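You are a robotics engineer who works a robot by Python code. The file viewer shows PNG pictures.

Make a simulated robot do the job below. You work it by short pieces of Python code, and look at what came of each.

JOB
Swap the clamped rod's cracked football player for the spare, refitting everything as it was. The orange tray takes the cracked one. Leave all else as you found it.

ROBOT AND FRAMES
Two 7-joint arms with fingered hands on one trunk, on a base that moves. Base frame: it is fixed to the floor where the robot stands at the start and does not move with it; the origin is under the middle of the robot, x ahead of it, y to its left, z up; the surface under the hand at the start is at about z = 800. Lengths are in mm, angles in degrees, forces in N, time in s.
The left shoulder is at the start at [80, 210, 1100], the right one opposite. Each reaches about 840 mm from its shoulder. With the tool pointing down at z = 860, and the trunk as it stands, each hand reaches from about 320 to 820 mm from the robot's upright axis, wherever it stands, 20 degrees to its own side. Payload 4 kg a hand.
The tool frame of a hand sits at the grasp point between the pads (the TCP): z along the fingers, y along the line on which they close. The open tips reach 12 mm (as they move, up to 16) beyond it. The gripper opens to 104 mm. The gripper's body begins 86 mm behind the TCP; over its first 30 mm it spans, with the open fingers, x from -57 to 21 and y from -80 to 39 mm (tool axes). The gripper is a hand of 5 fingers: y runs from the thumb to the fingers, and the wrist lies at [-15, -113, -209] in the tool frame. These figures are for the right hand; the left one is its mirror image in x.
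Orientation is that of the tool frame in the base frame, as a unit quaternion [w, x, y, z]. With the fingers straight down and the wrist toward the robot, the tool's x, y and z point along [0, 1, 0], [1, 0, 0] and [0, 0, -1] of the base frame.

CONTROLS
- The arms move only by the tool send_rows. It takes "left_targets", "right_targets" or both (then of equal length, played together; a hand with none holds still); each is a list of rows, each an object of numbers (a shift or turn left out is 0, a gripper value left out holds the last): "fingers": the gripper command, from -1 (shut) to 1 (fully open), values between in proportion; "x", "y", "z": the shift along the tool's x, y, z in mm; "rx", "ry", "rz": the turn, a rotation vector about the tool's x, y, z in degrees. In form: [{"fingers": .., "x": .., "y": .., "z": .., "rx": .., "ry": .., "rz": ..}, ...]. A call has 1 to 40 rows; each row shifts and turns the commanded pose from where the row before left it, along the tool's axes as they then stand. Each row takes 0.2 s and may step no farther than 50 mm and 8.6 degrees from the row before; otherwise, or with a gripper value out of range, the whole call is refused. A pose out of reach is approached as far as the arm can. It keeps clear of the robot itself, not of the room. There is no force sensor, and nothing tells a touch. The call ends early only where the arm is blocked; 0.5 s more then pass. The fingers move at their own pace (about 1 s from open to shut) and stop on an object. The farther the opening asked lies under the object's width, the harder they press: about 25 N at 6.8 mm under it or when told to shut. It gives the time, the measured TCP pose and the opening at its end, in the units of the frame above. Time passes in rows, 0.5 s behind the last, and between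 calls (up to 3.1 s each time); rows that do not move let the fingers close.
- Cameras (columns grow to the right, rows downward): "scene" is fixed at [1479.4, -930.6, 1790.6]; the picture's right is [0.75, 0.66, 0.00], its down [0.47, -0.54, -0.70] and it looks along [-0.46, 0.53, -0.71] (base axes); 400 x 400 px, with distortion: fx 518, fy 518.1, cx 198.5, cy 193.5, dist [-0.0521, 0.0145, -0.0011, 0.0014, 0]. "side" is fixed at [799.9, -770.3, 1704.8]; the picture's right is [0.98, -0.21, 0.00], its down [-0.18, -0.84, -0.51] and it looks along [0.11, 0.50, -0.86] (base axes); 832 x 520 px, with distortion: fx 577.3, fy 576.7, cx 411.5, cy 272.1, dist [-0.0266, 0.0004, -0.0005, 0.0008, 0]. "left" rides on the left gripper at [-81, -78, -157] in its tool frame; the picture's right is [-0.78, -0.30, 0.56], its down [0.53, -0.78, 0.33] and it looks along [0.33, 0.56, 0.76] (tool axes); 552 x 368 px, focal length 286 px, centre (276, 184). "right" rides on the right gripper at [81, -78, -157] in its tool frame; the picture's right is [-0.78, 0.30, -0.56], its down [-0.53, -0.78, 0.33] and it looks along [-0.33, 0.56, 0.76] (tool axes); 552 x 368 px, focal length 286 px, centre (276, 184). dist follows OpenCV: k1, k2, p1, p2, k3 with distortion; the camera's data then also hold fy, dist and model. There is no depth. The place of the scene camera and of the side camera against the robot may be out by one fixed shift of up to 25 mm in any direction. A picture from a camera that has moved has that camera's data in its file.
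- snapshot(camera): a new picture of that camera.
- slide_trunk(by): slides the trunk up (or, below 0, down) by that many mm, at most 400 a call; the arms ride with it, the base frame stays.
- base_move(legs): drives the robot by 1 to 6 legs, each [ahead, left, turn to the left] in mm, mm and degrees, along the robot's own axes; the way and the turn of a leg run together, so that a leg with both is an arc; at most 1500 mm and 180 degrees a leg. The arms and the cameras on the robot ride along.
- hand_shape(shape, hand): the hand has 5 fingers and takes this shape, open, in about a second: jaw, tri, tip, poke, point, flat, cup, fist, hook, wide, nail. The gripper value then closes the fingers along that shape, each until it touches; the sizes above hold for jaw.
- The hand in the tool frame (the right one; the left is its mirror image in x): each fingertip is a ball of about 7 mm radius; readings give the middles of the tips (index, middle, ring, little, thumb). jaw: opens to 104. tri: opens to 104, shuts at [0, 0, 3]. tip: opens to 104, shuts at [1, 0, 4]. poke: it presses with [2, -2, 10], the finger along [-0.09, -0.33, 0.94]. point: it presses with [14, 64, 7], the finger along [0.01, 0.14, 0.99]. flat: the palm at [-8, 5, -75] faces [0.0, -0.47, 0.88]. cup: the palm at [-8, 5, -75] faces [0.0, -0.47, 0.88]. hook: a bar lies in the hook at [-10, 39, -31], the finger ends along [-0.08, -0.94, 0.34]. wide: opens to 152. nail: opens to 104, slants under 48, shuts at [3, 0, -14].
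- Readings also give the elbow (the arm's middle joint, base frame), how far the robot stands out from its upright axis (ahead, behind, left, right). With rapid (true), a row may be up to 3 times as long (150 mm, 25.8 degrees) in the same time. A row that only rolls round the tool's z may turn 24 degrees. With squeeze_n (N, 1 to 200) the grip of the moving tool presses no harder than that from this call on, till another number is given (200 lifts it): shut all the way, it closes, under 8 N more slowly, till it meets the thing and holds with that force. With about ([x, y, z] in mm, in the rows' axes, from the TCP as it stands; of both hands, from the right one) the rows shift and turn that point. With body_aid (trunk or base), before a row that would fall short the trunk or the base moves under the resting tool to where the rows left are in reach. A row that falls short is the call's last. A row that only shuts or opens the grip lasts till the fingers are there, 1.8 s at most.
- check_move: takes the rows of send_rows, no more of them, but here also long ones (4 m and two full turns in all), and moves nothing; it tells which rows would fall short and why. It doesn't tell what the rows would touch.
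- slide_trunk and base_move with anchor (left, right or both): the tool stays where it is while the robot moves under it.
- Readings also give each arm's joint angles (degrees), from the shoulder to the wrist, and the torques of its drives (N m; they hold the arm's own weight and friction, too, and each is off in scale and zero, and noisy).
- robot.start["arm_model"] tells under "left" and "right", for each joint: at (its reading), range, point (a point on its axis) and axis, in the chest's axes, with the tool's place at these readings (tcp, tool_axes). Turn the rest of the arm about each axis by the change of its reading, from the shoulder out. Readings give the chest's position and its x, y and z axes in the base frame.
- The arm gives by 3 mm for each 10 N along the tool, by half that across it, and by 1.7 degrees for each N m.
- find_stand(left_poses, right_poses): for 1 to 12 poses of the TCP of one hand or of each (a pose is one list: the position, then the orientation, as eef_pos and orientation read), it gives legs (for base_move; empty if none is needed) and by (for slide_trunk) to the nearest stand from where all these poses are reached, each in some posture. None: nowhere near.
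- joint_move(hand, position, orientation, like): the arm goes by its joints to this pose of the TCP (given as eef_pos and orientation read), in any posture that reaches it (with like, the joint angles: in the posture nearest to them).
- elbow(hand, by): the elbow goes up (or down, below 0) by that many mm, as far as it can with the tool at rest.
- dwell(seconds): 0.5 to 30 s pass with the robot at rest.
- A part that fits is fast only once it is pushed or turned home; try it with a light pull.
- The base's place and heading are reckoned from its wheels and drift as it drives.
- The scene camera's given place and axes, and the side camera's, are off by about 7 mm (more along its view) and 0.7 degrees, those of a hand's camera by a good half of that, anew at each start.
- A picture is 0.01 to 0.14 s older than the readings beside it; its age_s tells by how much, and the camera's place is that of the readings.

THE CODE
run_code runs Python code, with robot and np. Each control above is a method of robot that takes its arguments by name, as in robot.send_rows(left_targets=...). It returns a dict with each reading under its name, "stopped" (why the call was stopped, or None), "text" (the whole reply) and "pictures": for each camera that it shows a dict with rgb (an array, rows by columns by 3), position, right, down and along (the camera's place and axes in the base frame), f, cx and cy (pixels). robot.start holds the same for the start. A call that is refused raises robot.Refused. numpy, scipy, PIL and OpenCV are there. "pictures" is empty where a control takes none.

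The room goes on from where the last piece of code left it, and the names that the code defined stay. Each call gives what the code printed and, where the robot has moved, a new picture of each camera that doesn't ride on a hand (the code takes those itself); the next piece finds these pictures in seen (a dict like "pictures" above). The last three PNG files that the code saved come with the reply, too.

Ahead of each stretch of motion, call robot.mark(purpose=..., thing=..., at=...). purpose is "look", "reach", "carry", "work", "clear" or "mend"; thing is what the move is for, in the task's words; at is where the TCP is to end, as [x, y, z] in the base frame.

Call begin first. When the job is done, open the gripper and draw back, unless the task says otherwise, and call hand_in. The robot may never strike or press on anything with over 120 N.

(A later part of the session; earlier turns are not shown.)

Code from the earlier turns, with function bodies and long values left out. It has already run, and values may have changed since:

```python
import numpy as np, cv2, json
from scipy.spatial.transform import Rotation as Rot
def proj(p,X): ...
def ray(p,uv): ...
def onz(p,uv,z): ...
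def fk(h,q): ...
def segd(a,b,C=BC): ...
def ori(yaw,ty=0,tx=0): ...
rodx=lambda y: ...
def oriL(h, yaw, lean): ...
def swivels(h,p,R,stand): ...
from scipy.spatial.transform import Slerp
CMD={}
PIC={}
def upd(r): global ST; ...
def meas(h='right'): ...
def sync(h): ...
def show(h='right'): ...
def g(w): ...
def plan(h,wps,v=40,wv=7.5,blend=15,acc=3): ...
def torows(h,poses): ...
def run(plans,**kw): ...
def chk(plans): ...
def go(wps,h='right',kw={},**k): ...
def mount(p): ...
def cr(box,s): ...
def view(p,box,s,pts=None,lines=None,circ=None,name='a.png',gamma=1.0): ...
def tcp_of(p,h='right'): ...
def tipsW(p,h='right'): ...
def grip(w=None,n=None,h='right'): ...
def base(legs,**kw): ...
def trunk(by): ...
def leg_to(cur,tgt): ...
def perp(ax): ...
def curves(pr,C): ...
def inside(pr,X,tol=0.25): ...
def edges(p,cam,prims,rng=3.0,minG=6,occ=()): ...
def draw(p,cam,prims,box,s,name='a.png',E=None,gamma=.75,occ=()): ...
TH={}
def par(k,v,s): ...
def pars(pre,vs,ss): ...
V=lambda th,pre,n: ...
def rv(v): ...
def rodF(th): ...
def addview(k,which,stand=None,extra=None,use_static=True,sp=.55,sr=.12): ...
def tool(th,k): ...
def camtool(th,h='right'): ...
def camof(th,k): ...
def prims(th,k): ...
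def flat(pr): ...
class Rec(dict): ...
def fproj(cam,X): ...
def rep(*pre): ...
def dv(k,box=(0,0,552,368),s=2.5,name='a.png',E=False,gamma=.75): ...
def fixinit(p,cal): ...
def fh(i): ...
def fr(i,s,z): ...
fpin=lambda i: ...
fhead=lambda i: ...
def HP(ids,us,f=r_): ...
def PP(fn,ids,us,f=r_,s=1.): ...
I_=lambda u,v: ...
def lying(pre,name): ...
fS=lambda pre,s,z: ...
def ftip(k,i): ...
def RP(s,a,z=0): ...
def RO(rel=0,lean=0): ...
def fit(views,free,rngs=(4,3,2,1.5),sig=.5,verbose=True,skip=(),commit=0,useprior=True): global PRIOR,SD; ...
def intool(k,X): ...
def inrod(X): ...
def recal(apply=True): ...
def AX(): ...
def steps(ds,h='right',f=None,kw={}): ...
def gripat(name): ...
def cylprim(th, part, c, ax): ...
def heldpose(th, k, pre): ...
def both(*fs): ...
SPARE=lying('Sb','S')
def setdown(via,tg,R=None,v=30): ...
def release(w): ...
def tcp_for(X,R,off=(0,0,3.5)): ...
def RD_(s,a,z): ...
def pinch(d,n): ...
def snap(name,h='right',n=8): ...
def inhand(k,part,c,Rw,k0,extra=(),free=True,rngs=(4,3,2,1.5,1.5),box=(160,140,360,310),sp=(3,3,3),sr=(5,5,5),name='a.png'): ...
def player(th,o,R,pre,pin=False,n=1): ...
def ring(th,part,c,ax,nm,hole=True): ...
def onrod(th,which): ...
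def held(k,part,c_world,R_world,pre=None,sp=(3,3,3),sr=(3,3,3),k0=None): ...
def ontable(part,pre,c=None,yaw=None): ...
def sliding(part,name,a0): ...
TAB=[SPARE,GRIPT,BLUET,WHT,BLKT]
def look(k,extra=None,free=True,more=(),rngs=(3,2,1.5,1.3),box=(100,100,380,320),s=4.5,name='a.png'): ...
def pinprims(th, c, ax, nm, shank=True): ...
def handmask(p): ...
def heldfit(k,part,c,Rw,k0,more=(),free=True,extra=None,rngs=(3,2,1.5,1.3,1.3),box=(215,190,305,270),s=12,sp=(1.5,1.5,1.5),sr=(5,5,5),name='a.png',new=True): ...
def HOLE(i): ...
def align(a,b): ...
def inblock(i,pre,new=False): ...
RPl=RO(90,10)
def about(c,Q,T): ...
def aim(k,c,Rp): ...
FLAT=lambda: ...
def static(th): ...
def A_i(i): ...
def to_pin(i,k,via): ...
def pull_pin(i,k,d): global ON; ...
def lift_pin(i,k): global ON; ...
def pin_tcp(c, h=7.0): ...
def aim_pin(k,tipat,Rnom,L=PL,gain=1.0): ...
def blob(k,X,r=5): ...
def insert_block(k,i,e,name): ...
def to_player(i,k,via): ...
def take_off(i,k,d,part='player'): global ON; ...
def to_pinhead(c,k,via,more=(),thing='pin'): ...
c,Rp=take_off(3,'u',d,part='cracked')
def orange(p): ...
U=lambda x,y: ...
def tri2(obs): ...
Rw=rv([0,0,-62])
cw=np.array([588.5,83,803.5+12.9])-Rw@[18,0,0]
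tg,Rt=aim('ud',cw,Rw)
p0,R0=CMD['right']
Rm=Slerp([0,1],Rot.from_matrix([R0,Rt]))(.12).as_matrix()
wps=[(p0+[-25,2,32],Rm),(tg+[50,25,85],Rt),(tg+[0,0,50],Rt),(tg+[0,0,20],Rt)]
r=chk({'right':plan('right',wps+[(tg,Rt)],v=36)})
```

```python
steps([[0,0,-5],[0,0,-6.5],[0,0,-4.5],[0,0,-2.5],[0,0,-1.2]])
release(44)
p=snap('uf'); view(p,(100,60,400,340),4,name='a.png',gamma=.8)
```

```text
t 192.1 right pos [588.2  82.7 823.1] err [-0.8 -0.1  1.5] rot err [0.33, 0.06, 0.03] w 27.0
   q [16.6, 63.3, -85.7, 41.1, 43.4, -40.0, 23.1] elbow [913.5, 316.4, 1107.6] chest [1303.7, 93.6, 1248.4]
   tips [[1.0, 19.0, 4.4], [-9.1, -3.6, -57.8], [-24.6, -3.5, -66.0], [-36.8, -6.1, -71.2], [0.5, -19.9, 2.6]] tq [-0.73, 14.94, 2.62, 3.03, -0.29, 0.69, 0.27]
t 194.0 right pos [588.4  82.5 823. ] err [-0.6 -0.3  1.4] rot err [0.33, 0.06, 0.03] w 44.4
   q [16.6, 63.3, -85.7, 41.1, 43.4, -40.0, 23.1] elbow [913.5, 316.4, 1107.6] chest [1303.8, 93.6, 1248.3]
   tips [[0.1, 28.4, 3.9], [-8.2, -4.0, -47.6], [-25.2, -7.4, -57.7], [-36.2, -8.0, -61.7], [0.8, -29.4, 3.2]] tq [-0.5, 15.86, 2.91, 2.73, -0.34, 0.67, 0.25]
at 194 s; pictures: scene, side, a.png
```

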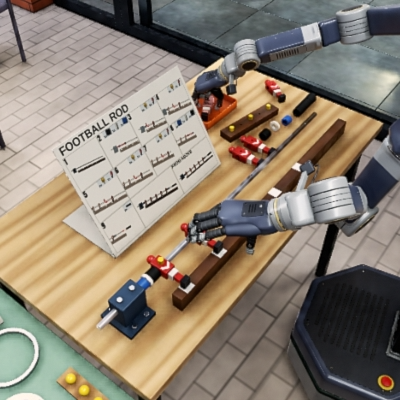

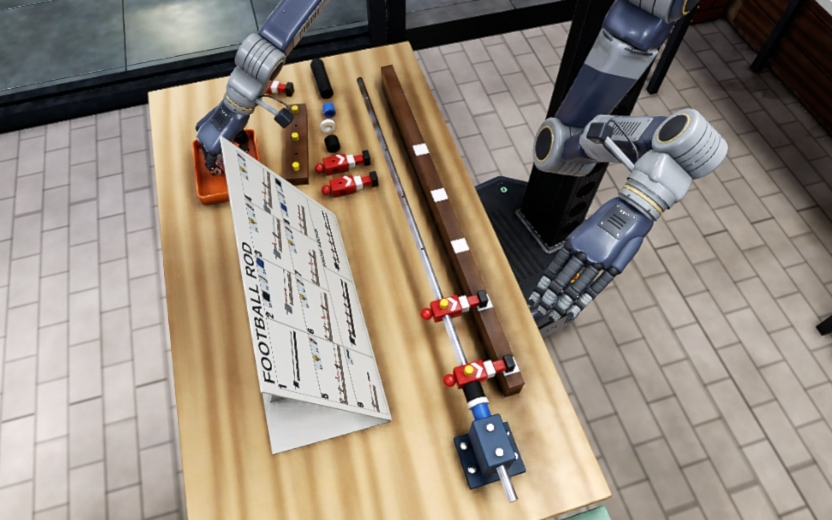

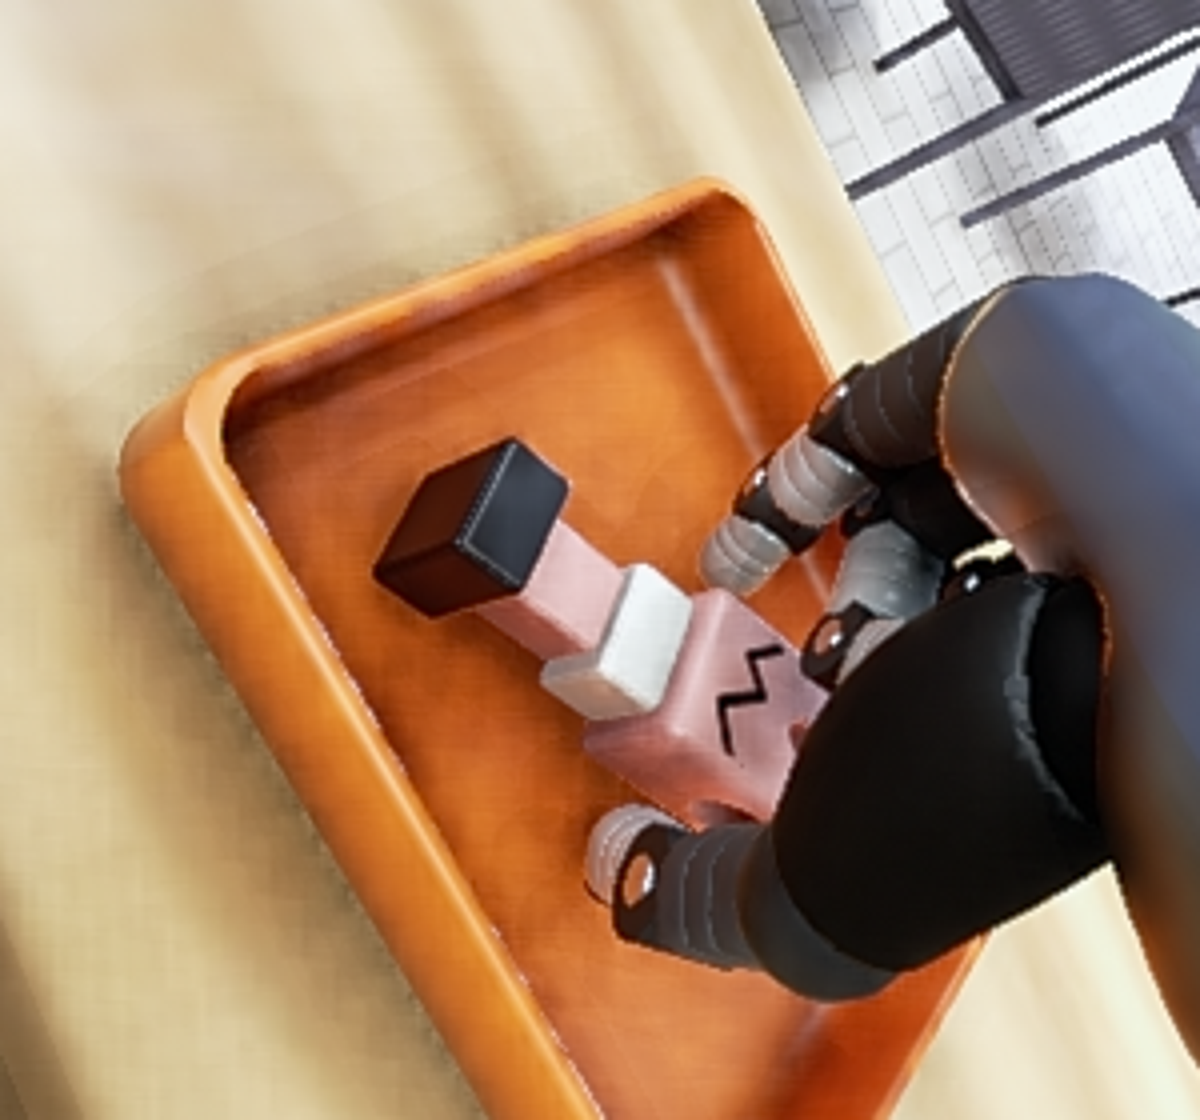

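```python
print([TH['Sb%d'%i] for i in range(3)])
def lying_tcp(pre,s=18.3,a=1.0,z=0.8):
    Q=rv([0,0,TH[pre+'2']]); R=rv([0,0,TH[pre+'2']-TH['ryaw']])@RPl
    return tcp_for(np.array([TH[pre+'0'],TH[pre+'1'],TH['tab']+TH['tz']])+Q@[s,a,z],R),R
def to_lying(pre,k,via,thing,w=44):
    tg,R=lying_tcp(pre,a=.5)
    robot.mark(purpose='reach',thing=thing,at=tg.tolist())
    go(via+[(tg+[0,0,48],R,w),(tg+[0,0,22],R,w)],v=40)
    look(k+'a',more=(pre+'*',),name='b.png')
    tg,R=lying_tcp(pre,a=.5); d=tg-tool(TH,k+'a')[0]; print(d)
    if np.linalg.norm(d[:2])>6: return None
    go([(CMD['right'][0]+d,R)],v=12)
    look(k+'b',more=(pre+'*',))
    tg,R=lying_tcp(pre,a=.5); return tg-tool(TH,k+'b')[0]
p0,R0=CMD['right']
robot.mark(purpose='clear',thing='cracked player',at=(p0+[0,0,45]).tolist())
d=to_lying('Sb','v',[(p0+[0,0,30],R0),(p0+[12,25,62],R0)],'spare player'); print(d)
```

```text
[np.float64(680.5597826581228), np.float64(309.3914095509716), np.float64(-28.561696632699576)]
t 196.4 right pos [698.  301.3 840.5] err [0.6 0.5 1.3] rot err [-0.04, 0.08, -0.03] w 44.4
   q [68.6, 60.4, -93.0, 71.0, 87.0, -46.3, -57.3] elbow [1045.7, 506.6, 1101.0] chest [1302.2, 93.7, 1249.0]
   tips [[0.1, 28.4, 3.9], [-8.2, -4.0, -47.6], [-24.8, -6.3, -55.2], [-36.0, -8.3, -61.0], [0.8, -29.4, 3.2]] tq [0.29, 11.21, 4.08, 4.06, 0.38, 0.67, 0.32]
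va:469/0.28
va pinch in rod [-190.09, 309.82, -22.96] true-cmd [0.71, 0.9, 1.09] [-0.39, 0.36, -0.04]
Sb0=680.56(0.09) Sb1=309.30(0.07) Sb2=-28.62(0.08)
[ -0.7  -1.  -23.1]
t 198.3 right pos [696.2 300.6 814.8] err [-0.5  0.8 -1.3] rot err [-0.05, 0.08, -0.08] w 44.4
   q [67.1, 57.5, -92.7, 67.2, 86.7, -44.6, -60.4] elbow [1046.6, 498.3, 1089.9] chest [1302.5, 93.8, 1249.0]
   tips [[0.1, 28.4, 3.9], [-8.2, -4.0, -47.6], [-24.8, -6.3, -55.2], [-36.0, -8.3, -61.0], [0.8, -29.4, 3.2]] tq [-0.76, 12.15, 4.83, 4.0, 0.35, 0.5, 0.31]
vb:366/0.26
vb pinch in rod [-191.72, 307.89, -48.79] true-cmd [-0.2, -0.03, -1.64] [-0.44, 0.29, -0.01]
Sb0=680.57(0.09) Sb1=309.27(0.07) Sb2=-28.61(0.08)
[0.9 0.9 2.7]
at 198 s; pictures: scene, side, b.png, a.png
```

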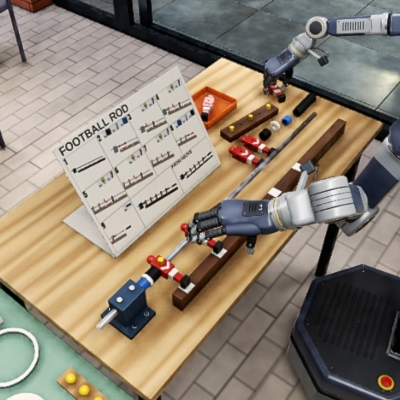

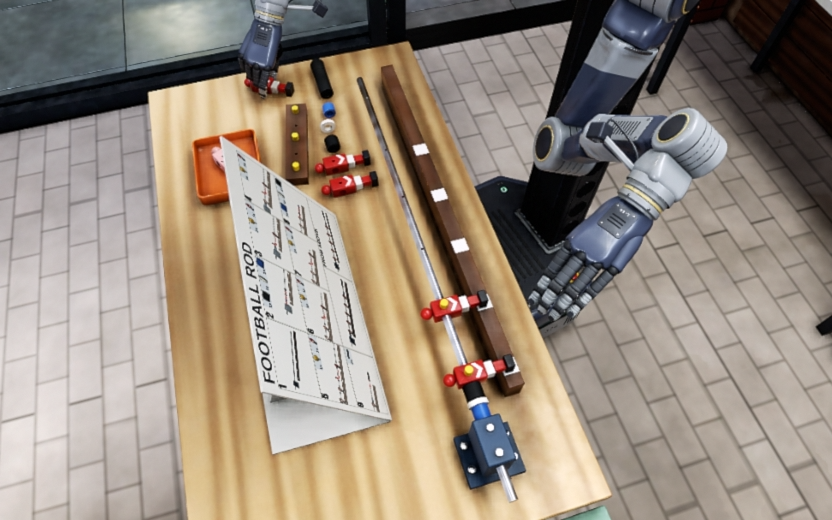

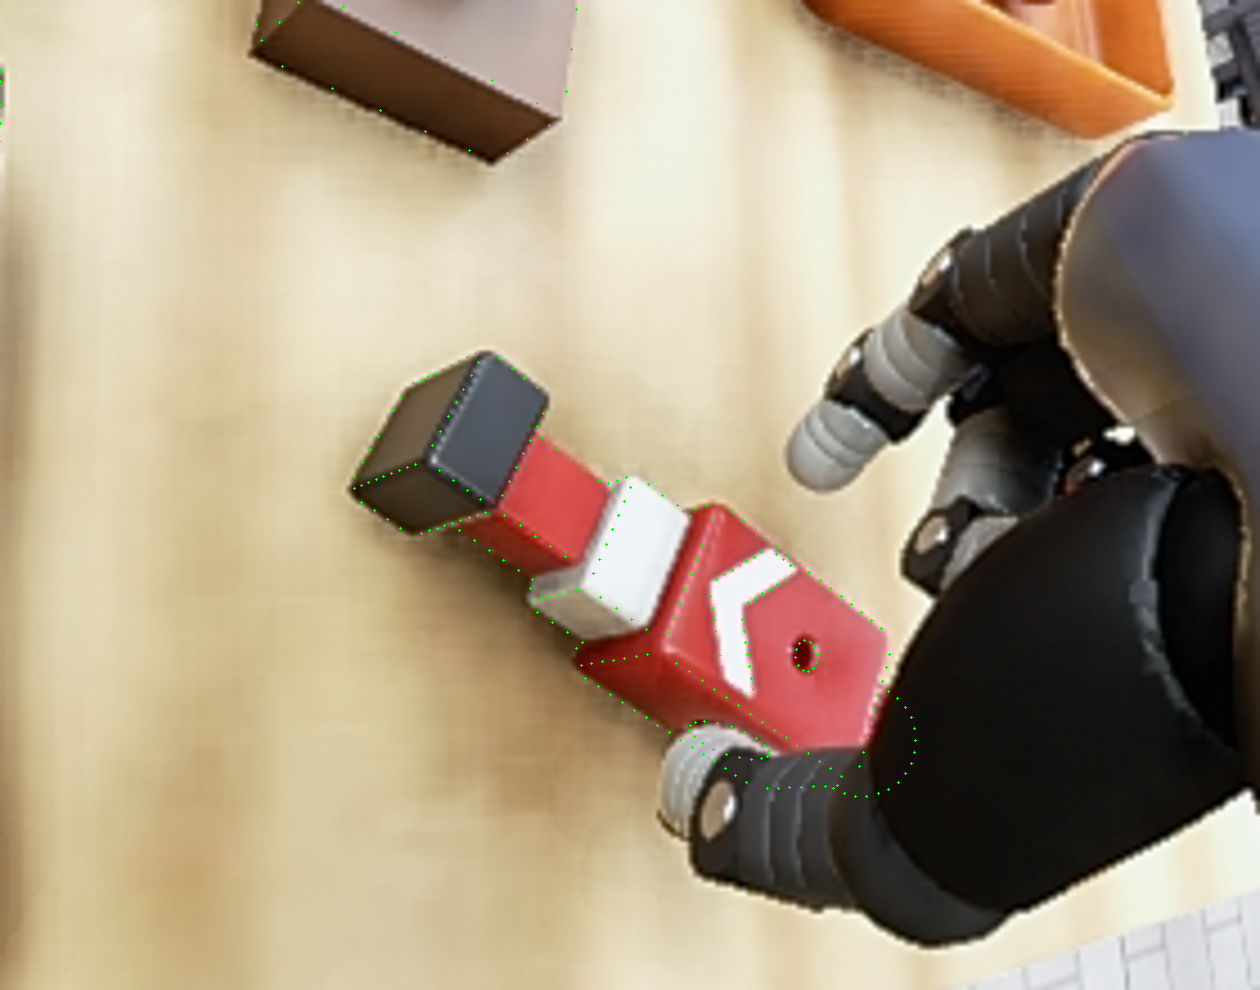

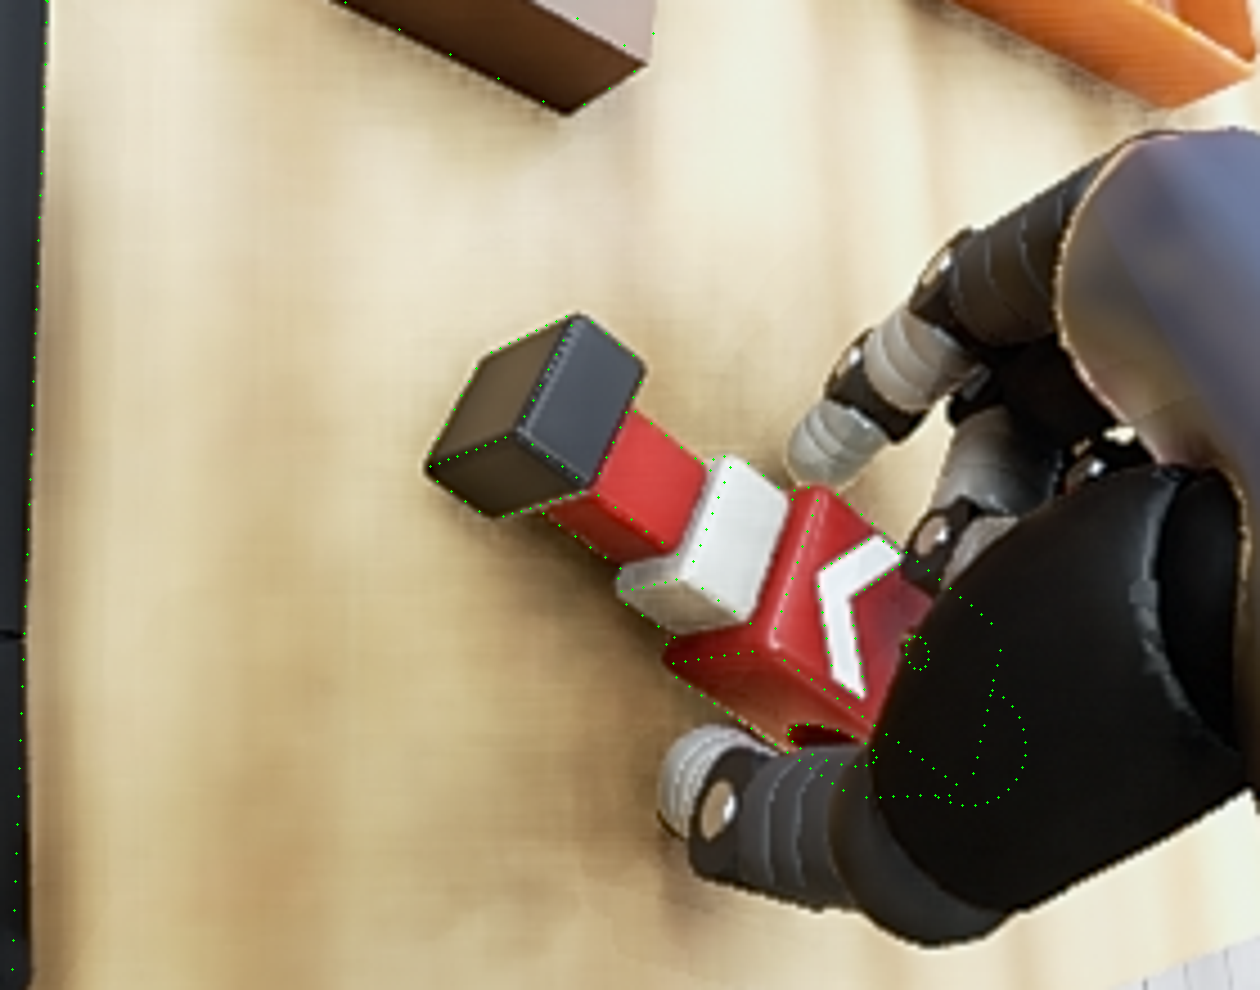

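```python
pinch(d*[1,1,.75],15)
TAB=[f for f in TAB if f is not SPARE]; print(len(TAB))
c,Rp=heldfit('vc','player',np.array([TH['Sb0'],TH['Sb1'],TH['tab']+TH['tz']]),rv([0,0,TH['Sb2']]),None,free=False,box=(160,140,330,290),s=7)
print(c)
```

```text
t 200.0 right pos [697.8 301.5 817.8] err [ 0.2  0.8 -0.4] rot err [-0.05, 0.08, -0.08] w 25.4
   q [67.5, 57.7, -92.7, 67.8, 86.6, -44.9, -60.2] elbow [1051.1, 497.0, 1089.7] chest [1302.4, 93.8, 1249.0]
   tips [[0.0, 19.6, 3.9], [-9.3, -4.4, -51.9], [-24.7, -7.7, -59.9], [-35.7, -8.3, -65.7], [0.7, -19.9, 2.4]] tq [-0.39, 11.58, 4.33, 4.01, 0.44, 0.67, 0.26]
9
vc:412/0.22
h_vc_0=-17.80(0.13) h_vc_1=0.01(0.19) h_vc_2=8.09(0.26) h_vc_3=1.29(0.43) h_vc_4=-0.59(0.24) h_vc_5=-0.50(0.19)
part in rod [-206.81, 317.81, -47.81] rot [  0.4  -0.7 -30.6] true-cmd [-0.36, -0.19, -1.3]
[680.6 309.5 812. ]
at 200 s; pictures: scene, side, a.png
```

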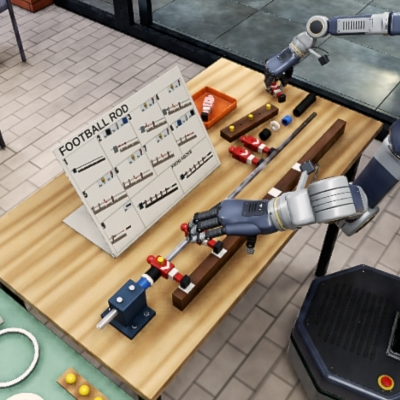

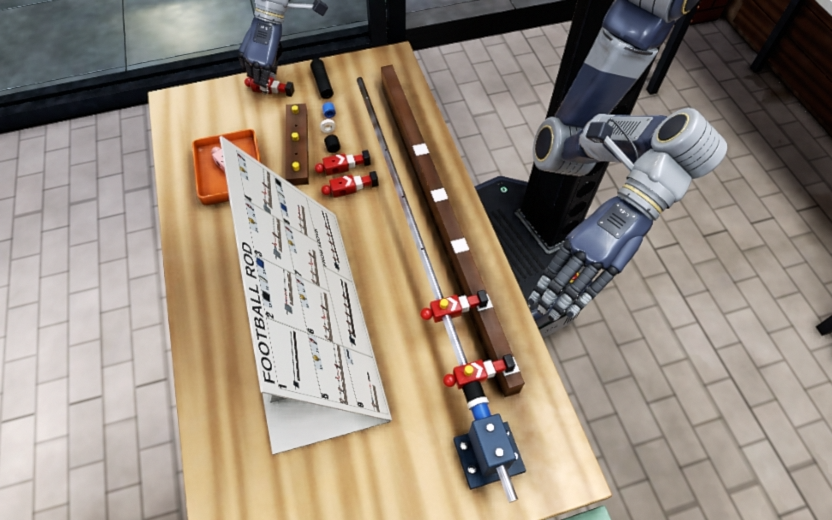

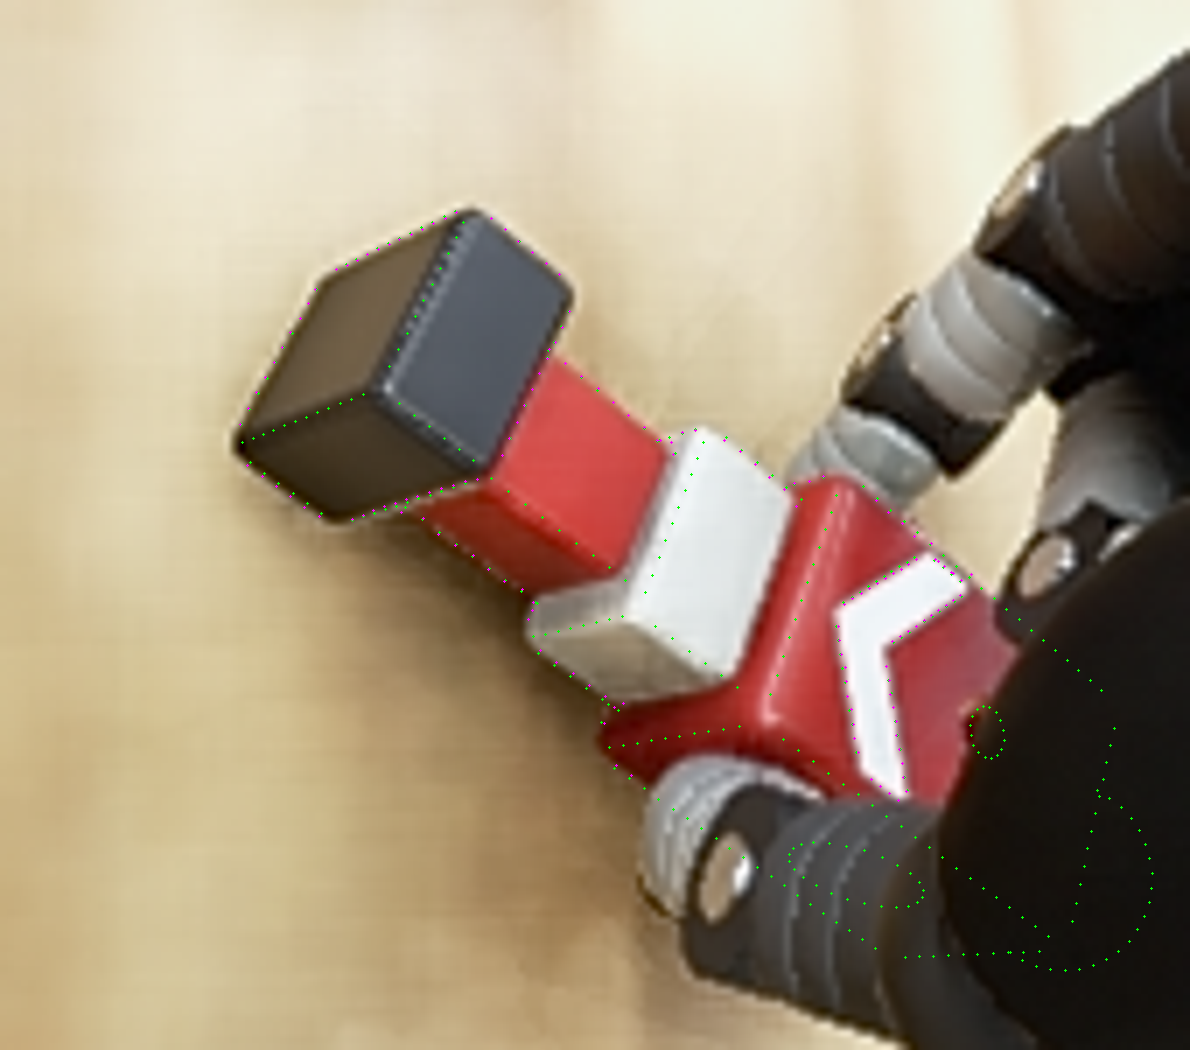

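```python
def RROLL(deg): return rodF(TH)[1]@rv([0,-deg,0])
def to_rodend(k0,k,c,Rp,via,thing,a=243,roll=2.2):
    tg,Rt=aim(k0,RP(0,a,0),RROLL(roll))
    robot.mark(purpose='carry',thing=thing,at=tg.tolist())
    go(via+[(tg+RD_(-14,12,26),Rt),(tg+RD_(0,8,7),Rt),(tg,Rt)],v=32)
    return heldfit(k,'player',c,Rp,k0,box=(160,140,330,290),s=7)
p0,R0=CMD['right']
c,Rp=to_rodend('vc','vd',c,Rp,[(p0+[0,0,14],R0),(p0+[14,-3,52],R0)],'spare player')
```

```text
t 202.7 right pos [908.6 240.6 865.4] err [ 0.4 -0.9  0.2] rot err [0.01, -0.05, -0.3] w 25.4
   q [94.8, 59.2, -110.7, 107.6, 87.0, -57.8, -71.9] elbow [1159.1, 539.6, 1101.0] chest [1303.8, 95.1, 1248.9]
   tips [[0.0, 19.6, 3.9], [-8.3, -2.9, -58.0], [-24.5, -5.0, -66.3], [-37.3, -5.6, -69.7], [0.7, -19.9, 2.4]] tq [0.06, 6.96, 3.22, 4.63, 0.57, 0.55, 0.34]
vd:672/0.24
h_vd_0=-18.13(0.14) h_vd_1=0.64(0.19) h_vd_2=8.35(0.29) h_vd_3=-0.70(0.42) h_vd_4=0.23(0.24) h_vd_5=0.23(0.19)
part in rod [-0.42, 242.48, 0.75] rot [-0.6 -2.   0. ] true-cmd [-0.07, 0.04, 0.96]
at 203 s; pictures: scene, side, a.png
```

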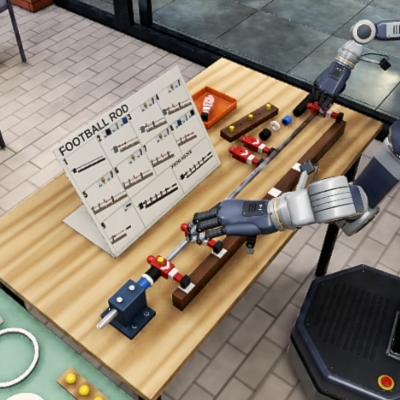

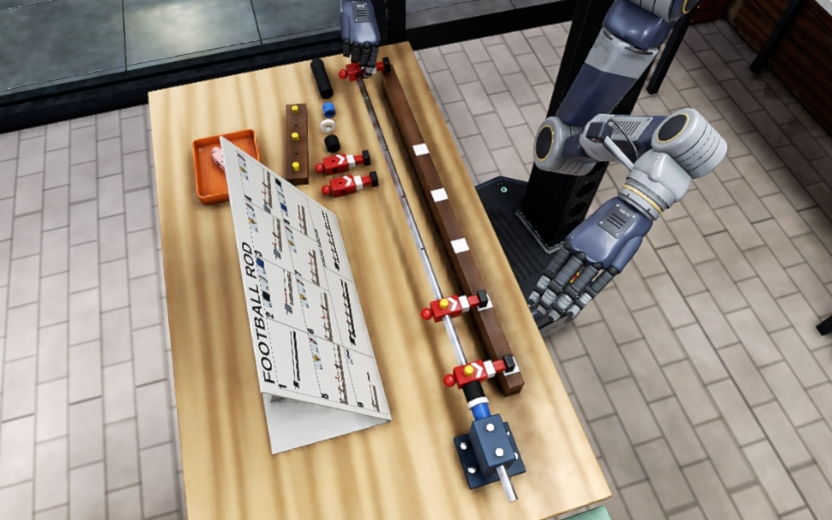

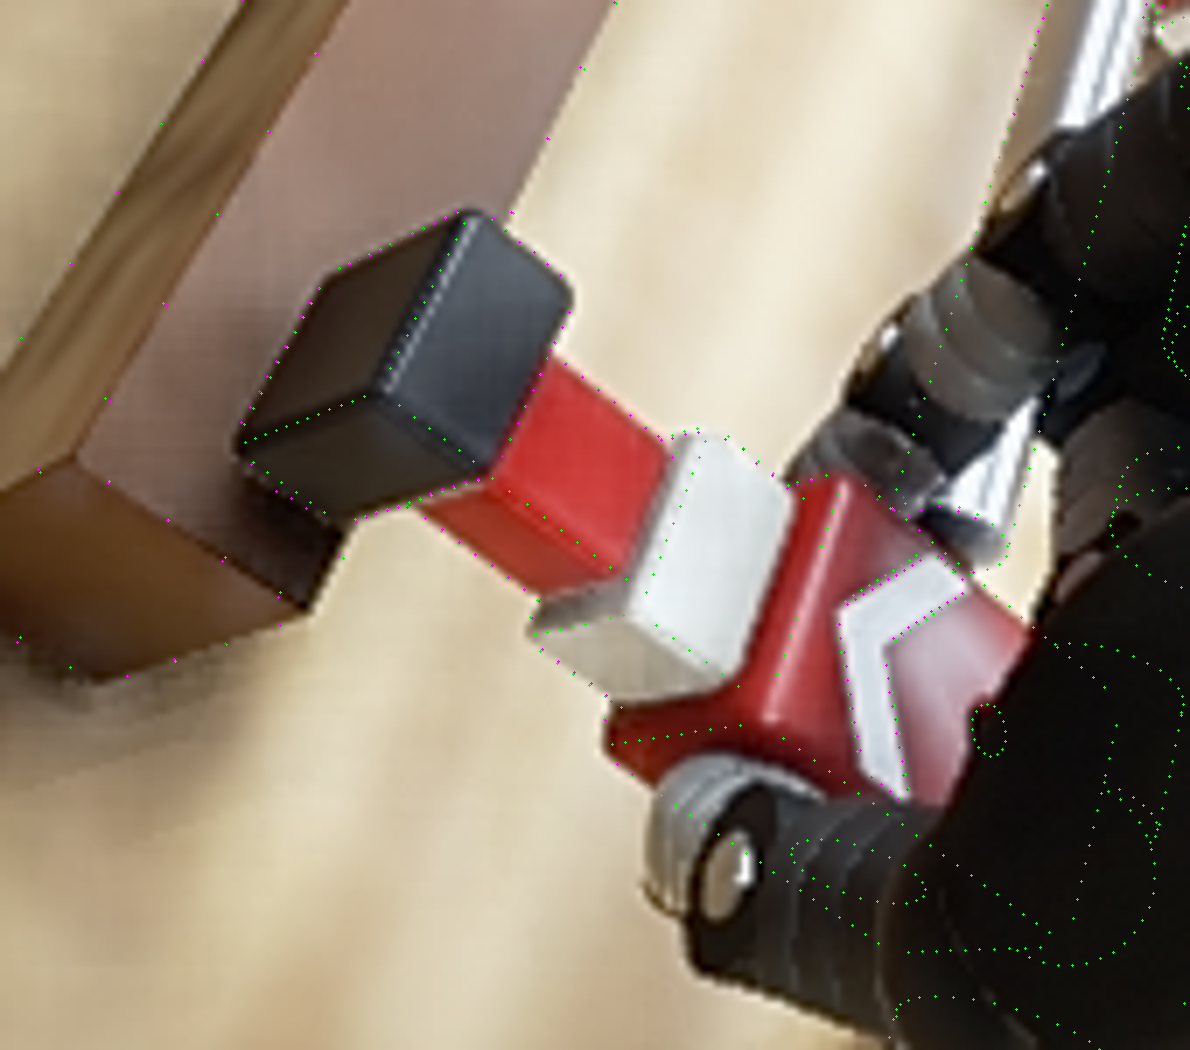

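```python
def feed(c,k0,k,Rp,part='player',ds=(4,3.5,2.5,2.5,3,4,5.5),box=(160,140,330,290),s=7):
    e=inrod(c)
    steps([RD_(-e[0],-ds[0],-e[2])]+[RD_(0,-x,0) for x in ds[1:]])
    return heldfit(k,part,c,Rp,k0,box=box,s=s)
robot.mark(purpose='work',thing='spare player: slide it onto the rod',at=(CMD['right'][0]+AX()*(-240-242.5)).tolist())
c,Rp=feed(c,'vd','ve',Rp)
```

```text
t 204.5 right pos [908.5 216.1 864.7] err [-0.9 -0.4  0.2] rot err [0.01, -0.05, -0.3] w 25.3
   q [91.3, 58.1, -111.7, 108.5, 83.3, -55.4, -66.8] elbow [1145.5, 534.8, 1101.6] chest [1303.8, 95.1, 1250.2]
   tips [[0.3, 19.6, 3.4], [-8.3, -2.9, -58.0], [-25.3, -3.2, -66.4], [-37.2, -4.6, -70.2], [0.2, -18.9, 3.1]] tq [-0.15, 6.13, 3.29, 4.1, 0.57, 0.79, 0.2]
ve:684/0.23
h_ve_0=-18.32(0.14) h_ve_1=0.87(0.19) h_ve_2=8.26(0.29) h_ve_3=0.59(0.41) h_ve_4=0.29(0.24) h_ve_5=0.40(0.19)
part in rod [-0.63, 217.85, -0.68] rot [-0.1 -1.7  0.5] true-cmd [-0.52, 0.66, 0.15]
at 205 s; pictures: scene, side, a.png
```

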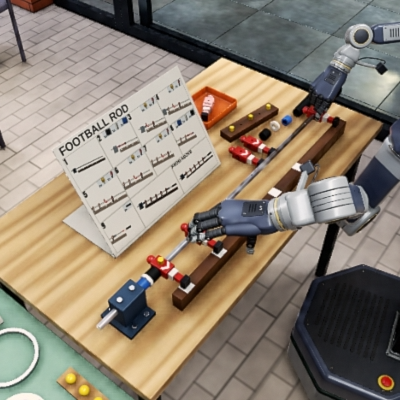

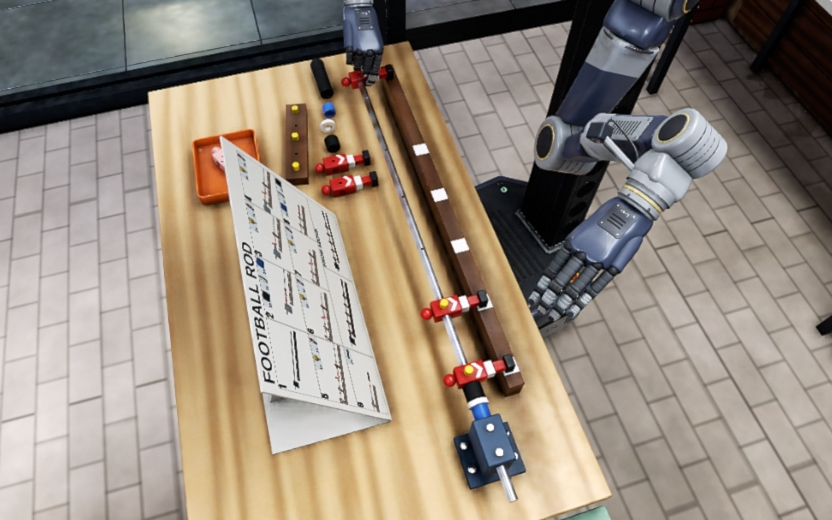

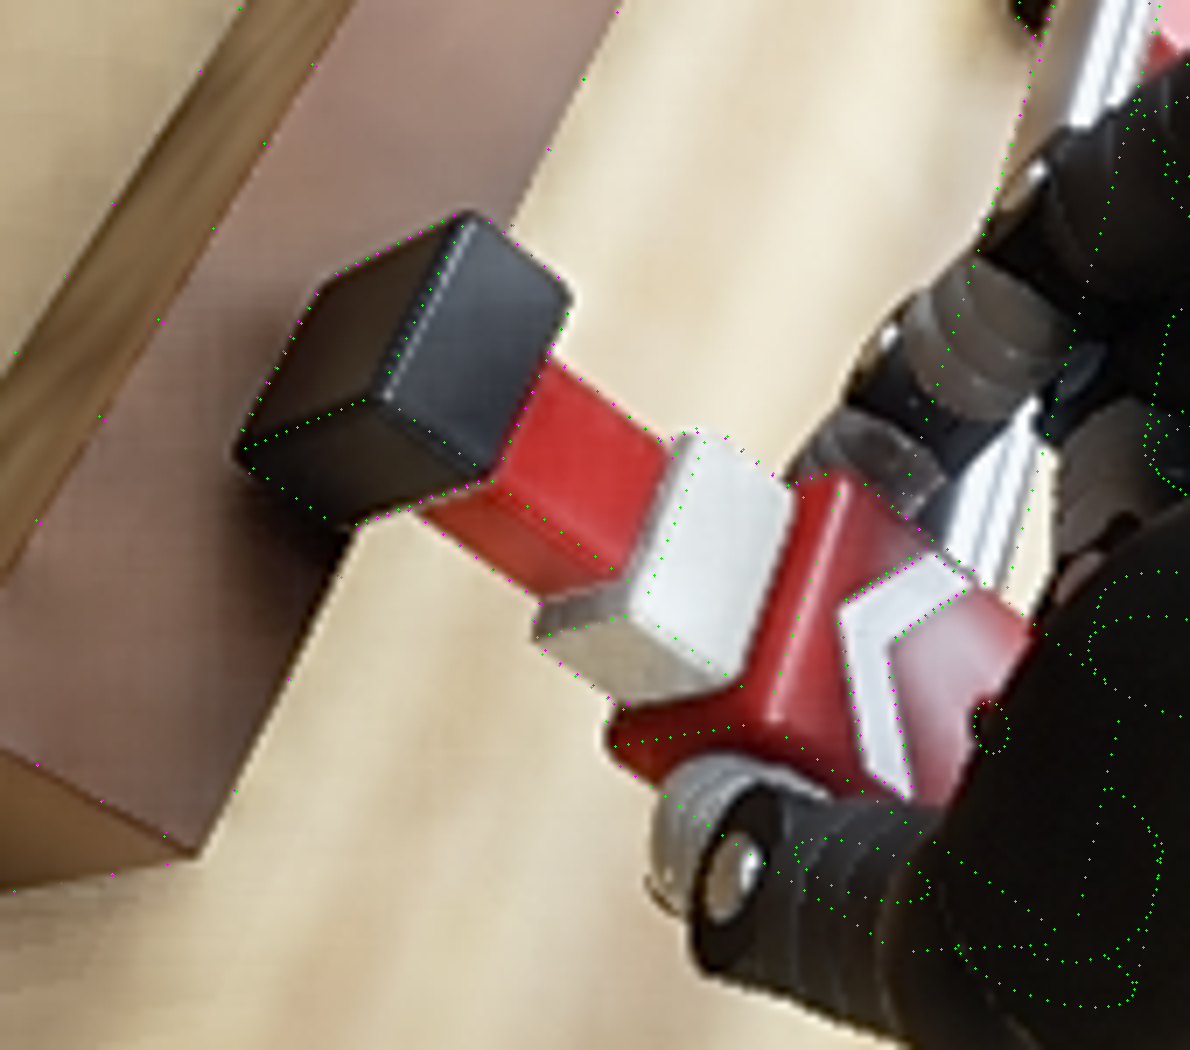

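```python
print({k:round(float(TH[k]),2) for k in TH if k.startswith(('ha','da','dr','pitch','phr','rhr'))})
e=inrod(c); p0=CMD['right'][0]+RD_(-e[0]*.7,0,-e[2]*.7)
go([(p0+AX()*-20,None),(p0+AX()*(-206-e[1]),None)],v=24)
c,Rp=heldfit('vf','player',c,Rp,'ve',more=('ha3',),box=(190,140,330,270),s=8)
```

```text
{'pitch': 120.0, 'phr': 2.57, 'rhr': 7.01, 'da5': 0.44, 'dr5': 0.15, 'ha3': 0.0, 'ha4': -0.32, 'ha5': -0.17, 'da3': 1.83, 'dr3': 0.23, 'da4': 0.7, 'dr4': 0.55}
t 209.7 right pos [ 922.7 -207.8  864.1] err [ 0.7 -0.6 -0.9] rot err [0.03, 0.18, -0.07] w 25.3
   q [-7.5, 53.3, -74.7, 68.1, 47.7, -49.2, -9.2] elbow [951.2, 216.2, 1069.2] chest [1304.5, 92.5, 1249.9]
   tips [[0.3, 19.6, 3.4], [-8.3, -2.9, -58.0], [-25.3, -3.2, -66.4], [-37.2, -4.6, -70.2], [-1.6, -18.6, 2.6]] tq [0.14, 12.94, 4.72, 5.16, -0.03, 0.98, 0.27]
vf:639/0.24
ha3=0.00(0.70) h_vf_0=-18.64(0.15) h_vf_1=0.97(0.18) h_vf_2=8.49(0.29) h_vf_3=0.14(0.40) h_vf_4=-0.04(0.24) h_vf_5=0.15(0.20)
part in rod [-0.12, -205.67, -0.5] rot [-0.1 -1.5  0.6] true-cmd [-0.08, 1.1, -0.03]
at 210 s; pictures: scene, side, a.png
```

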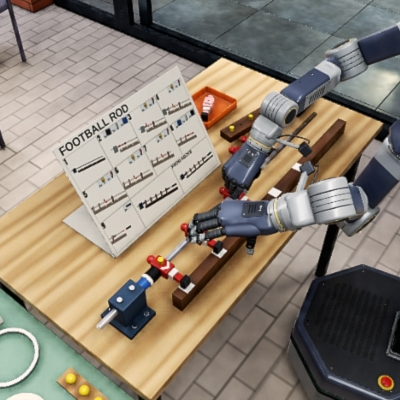

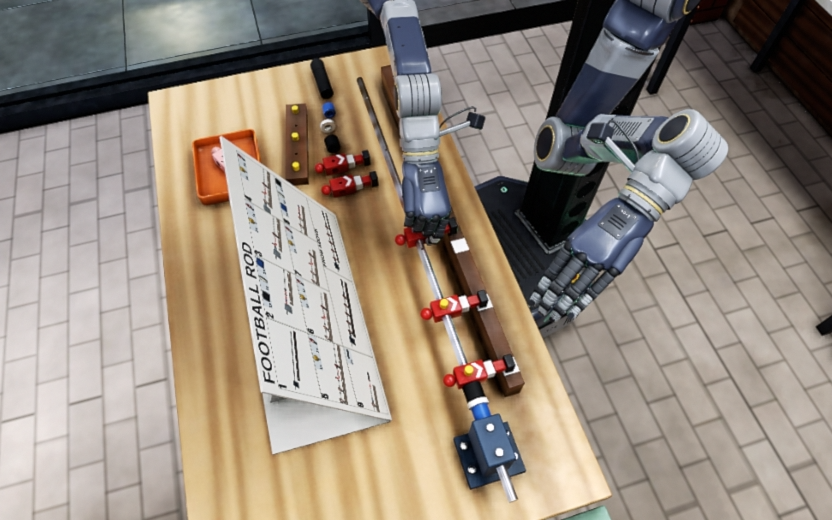

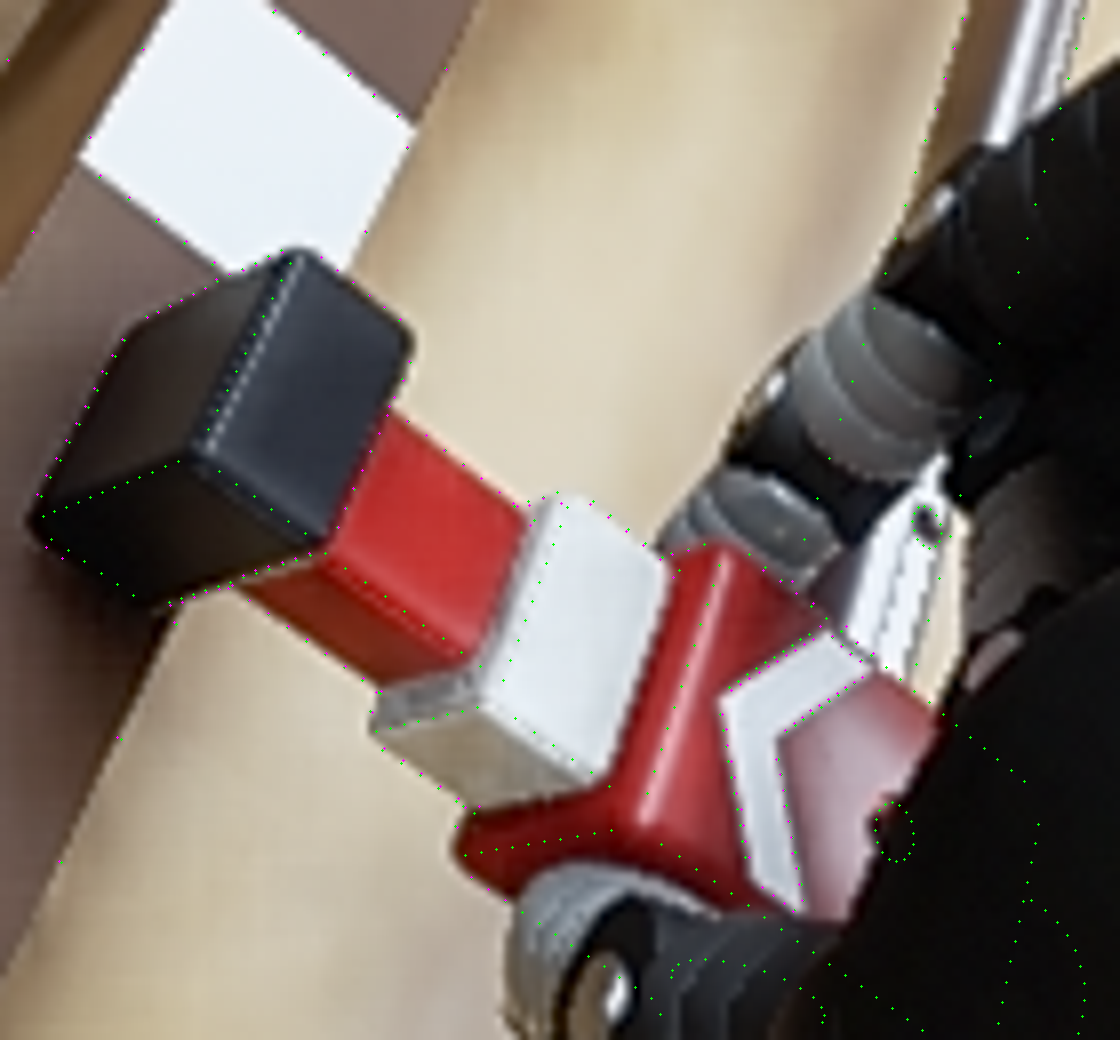

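```python
cam=camof(TH,'vf'); X=RP(0,-240,6.9); u=proj(cam,X)[0]; print(u)
b=(int(u[0])-16,int(u[1])-14,int(u[0])+16,int(u[1])+14)
t=np.linspace(0,2*np.pi,30)
circ=np.array([RP(2.3*np.cos(a),-240+2.3*np.sin(a),np.sqrt(49-(2.3*np.cos(a))**2)) for a in t])
q=dict(cam); q['rgb']=PIC['vf']['rgb']
view(q,b,30,lines=[(circ,(0,255,0))],name='a.png',gamma=1.0)
print(inrod(blob('vf',X,r=3.2)))
```

```text
[305.5 205.4]
[  -0.1 -240.1    6.9]
at 210 s; pictures: a.png
```

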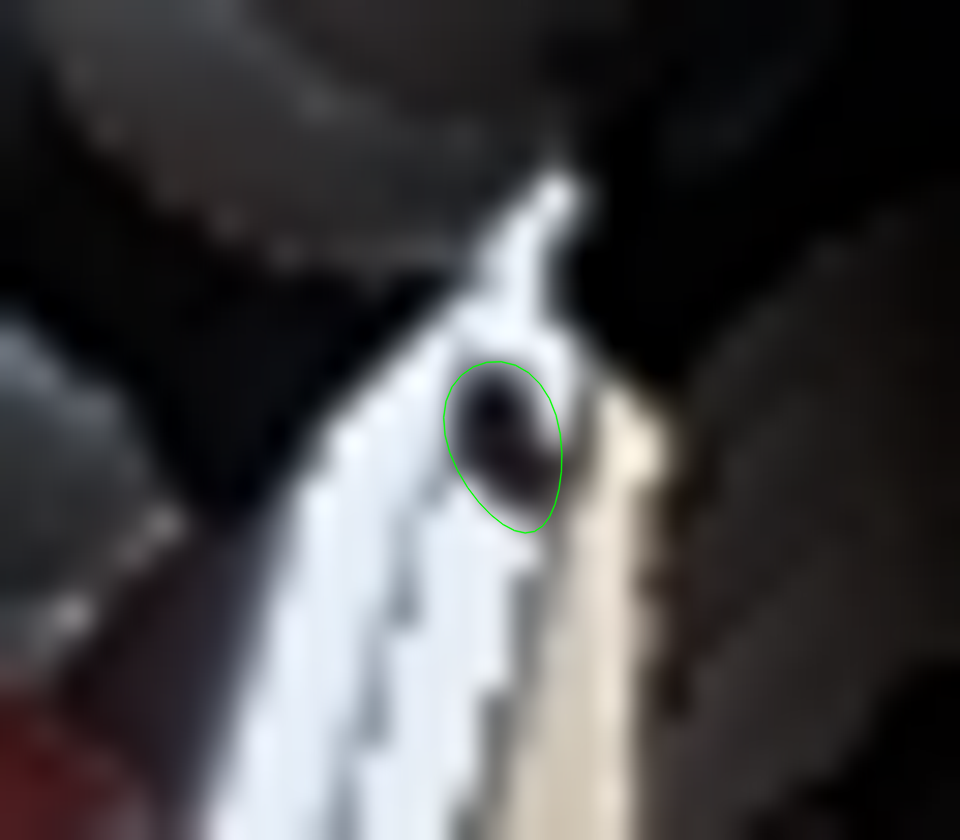

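```python
def rollof(Rp): return -np.degrees(Rot.from_matrix(rodF(TH)[1].T@Rp).as_rotvec())[1]
def last_slide(c,Rp,k0,k,a):
    e=inrod(c); Rr=rodF(TH)[1]
    t_,R_=about(RP(0,0,0),Rr@rv([0,rollof(Rp)-.3,0])@Rr.T,CMD['right'])
    t_=t_+AX()*(a-e[1])
    pl=plan('right',[(t_+AX()*3.5,R_)],v=14)+[(t_+AX()*1.2,R_,None),(t_,R_,None)]
    run({'right':pl}); show()
    return heldfit(k,'player',c,Rp,k0,box=(160,140,330,290),s=7)
c,Rp=last_slide(c,Rp,'vf','vg',-240.1)
```

```text
t 211.4 right pos [ 923.6 -241.8  864.6] err [ 0.5 -0.2 -0. ] rot err [0.03, -0.03, -0.2] w 25.4
   q [-15.2, 56.6, -73.4, 59.8, 49.0, -46.7, -8.5] elbow [954.7, 179.5, 1079.8] chest [1304.4, 92.2, 1249.5]
   tips [[0.3, 19.6, 3.4], [-8.3, -2.9, -58.0], [-25.3, -3.2, -66.4], [-37.2, -4.6, -70.2], [-1.6, -18.6, 2.6]] tq [-0.46, 13.99, 4.16, 4.4, -0.05, 0.96, 0.23]
vg:593/0.22
h_vg_0=-18.70(0.14) h_vg_1=0.83(0.18) h_vg_2=8.22(0.28) h_vg_3=0.72(0.41) h_vg_4=0.27(0.24) h_vg_5=0.03(0.19)
part in rod [-0.28, -240.24, -0.45] rot [ 0.7 -0.3  0.6] true-cmd [-0.24, 0.8, -0.15]
at 211 s; pictures: scene, side, a.png
```

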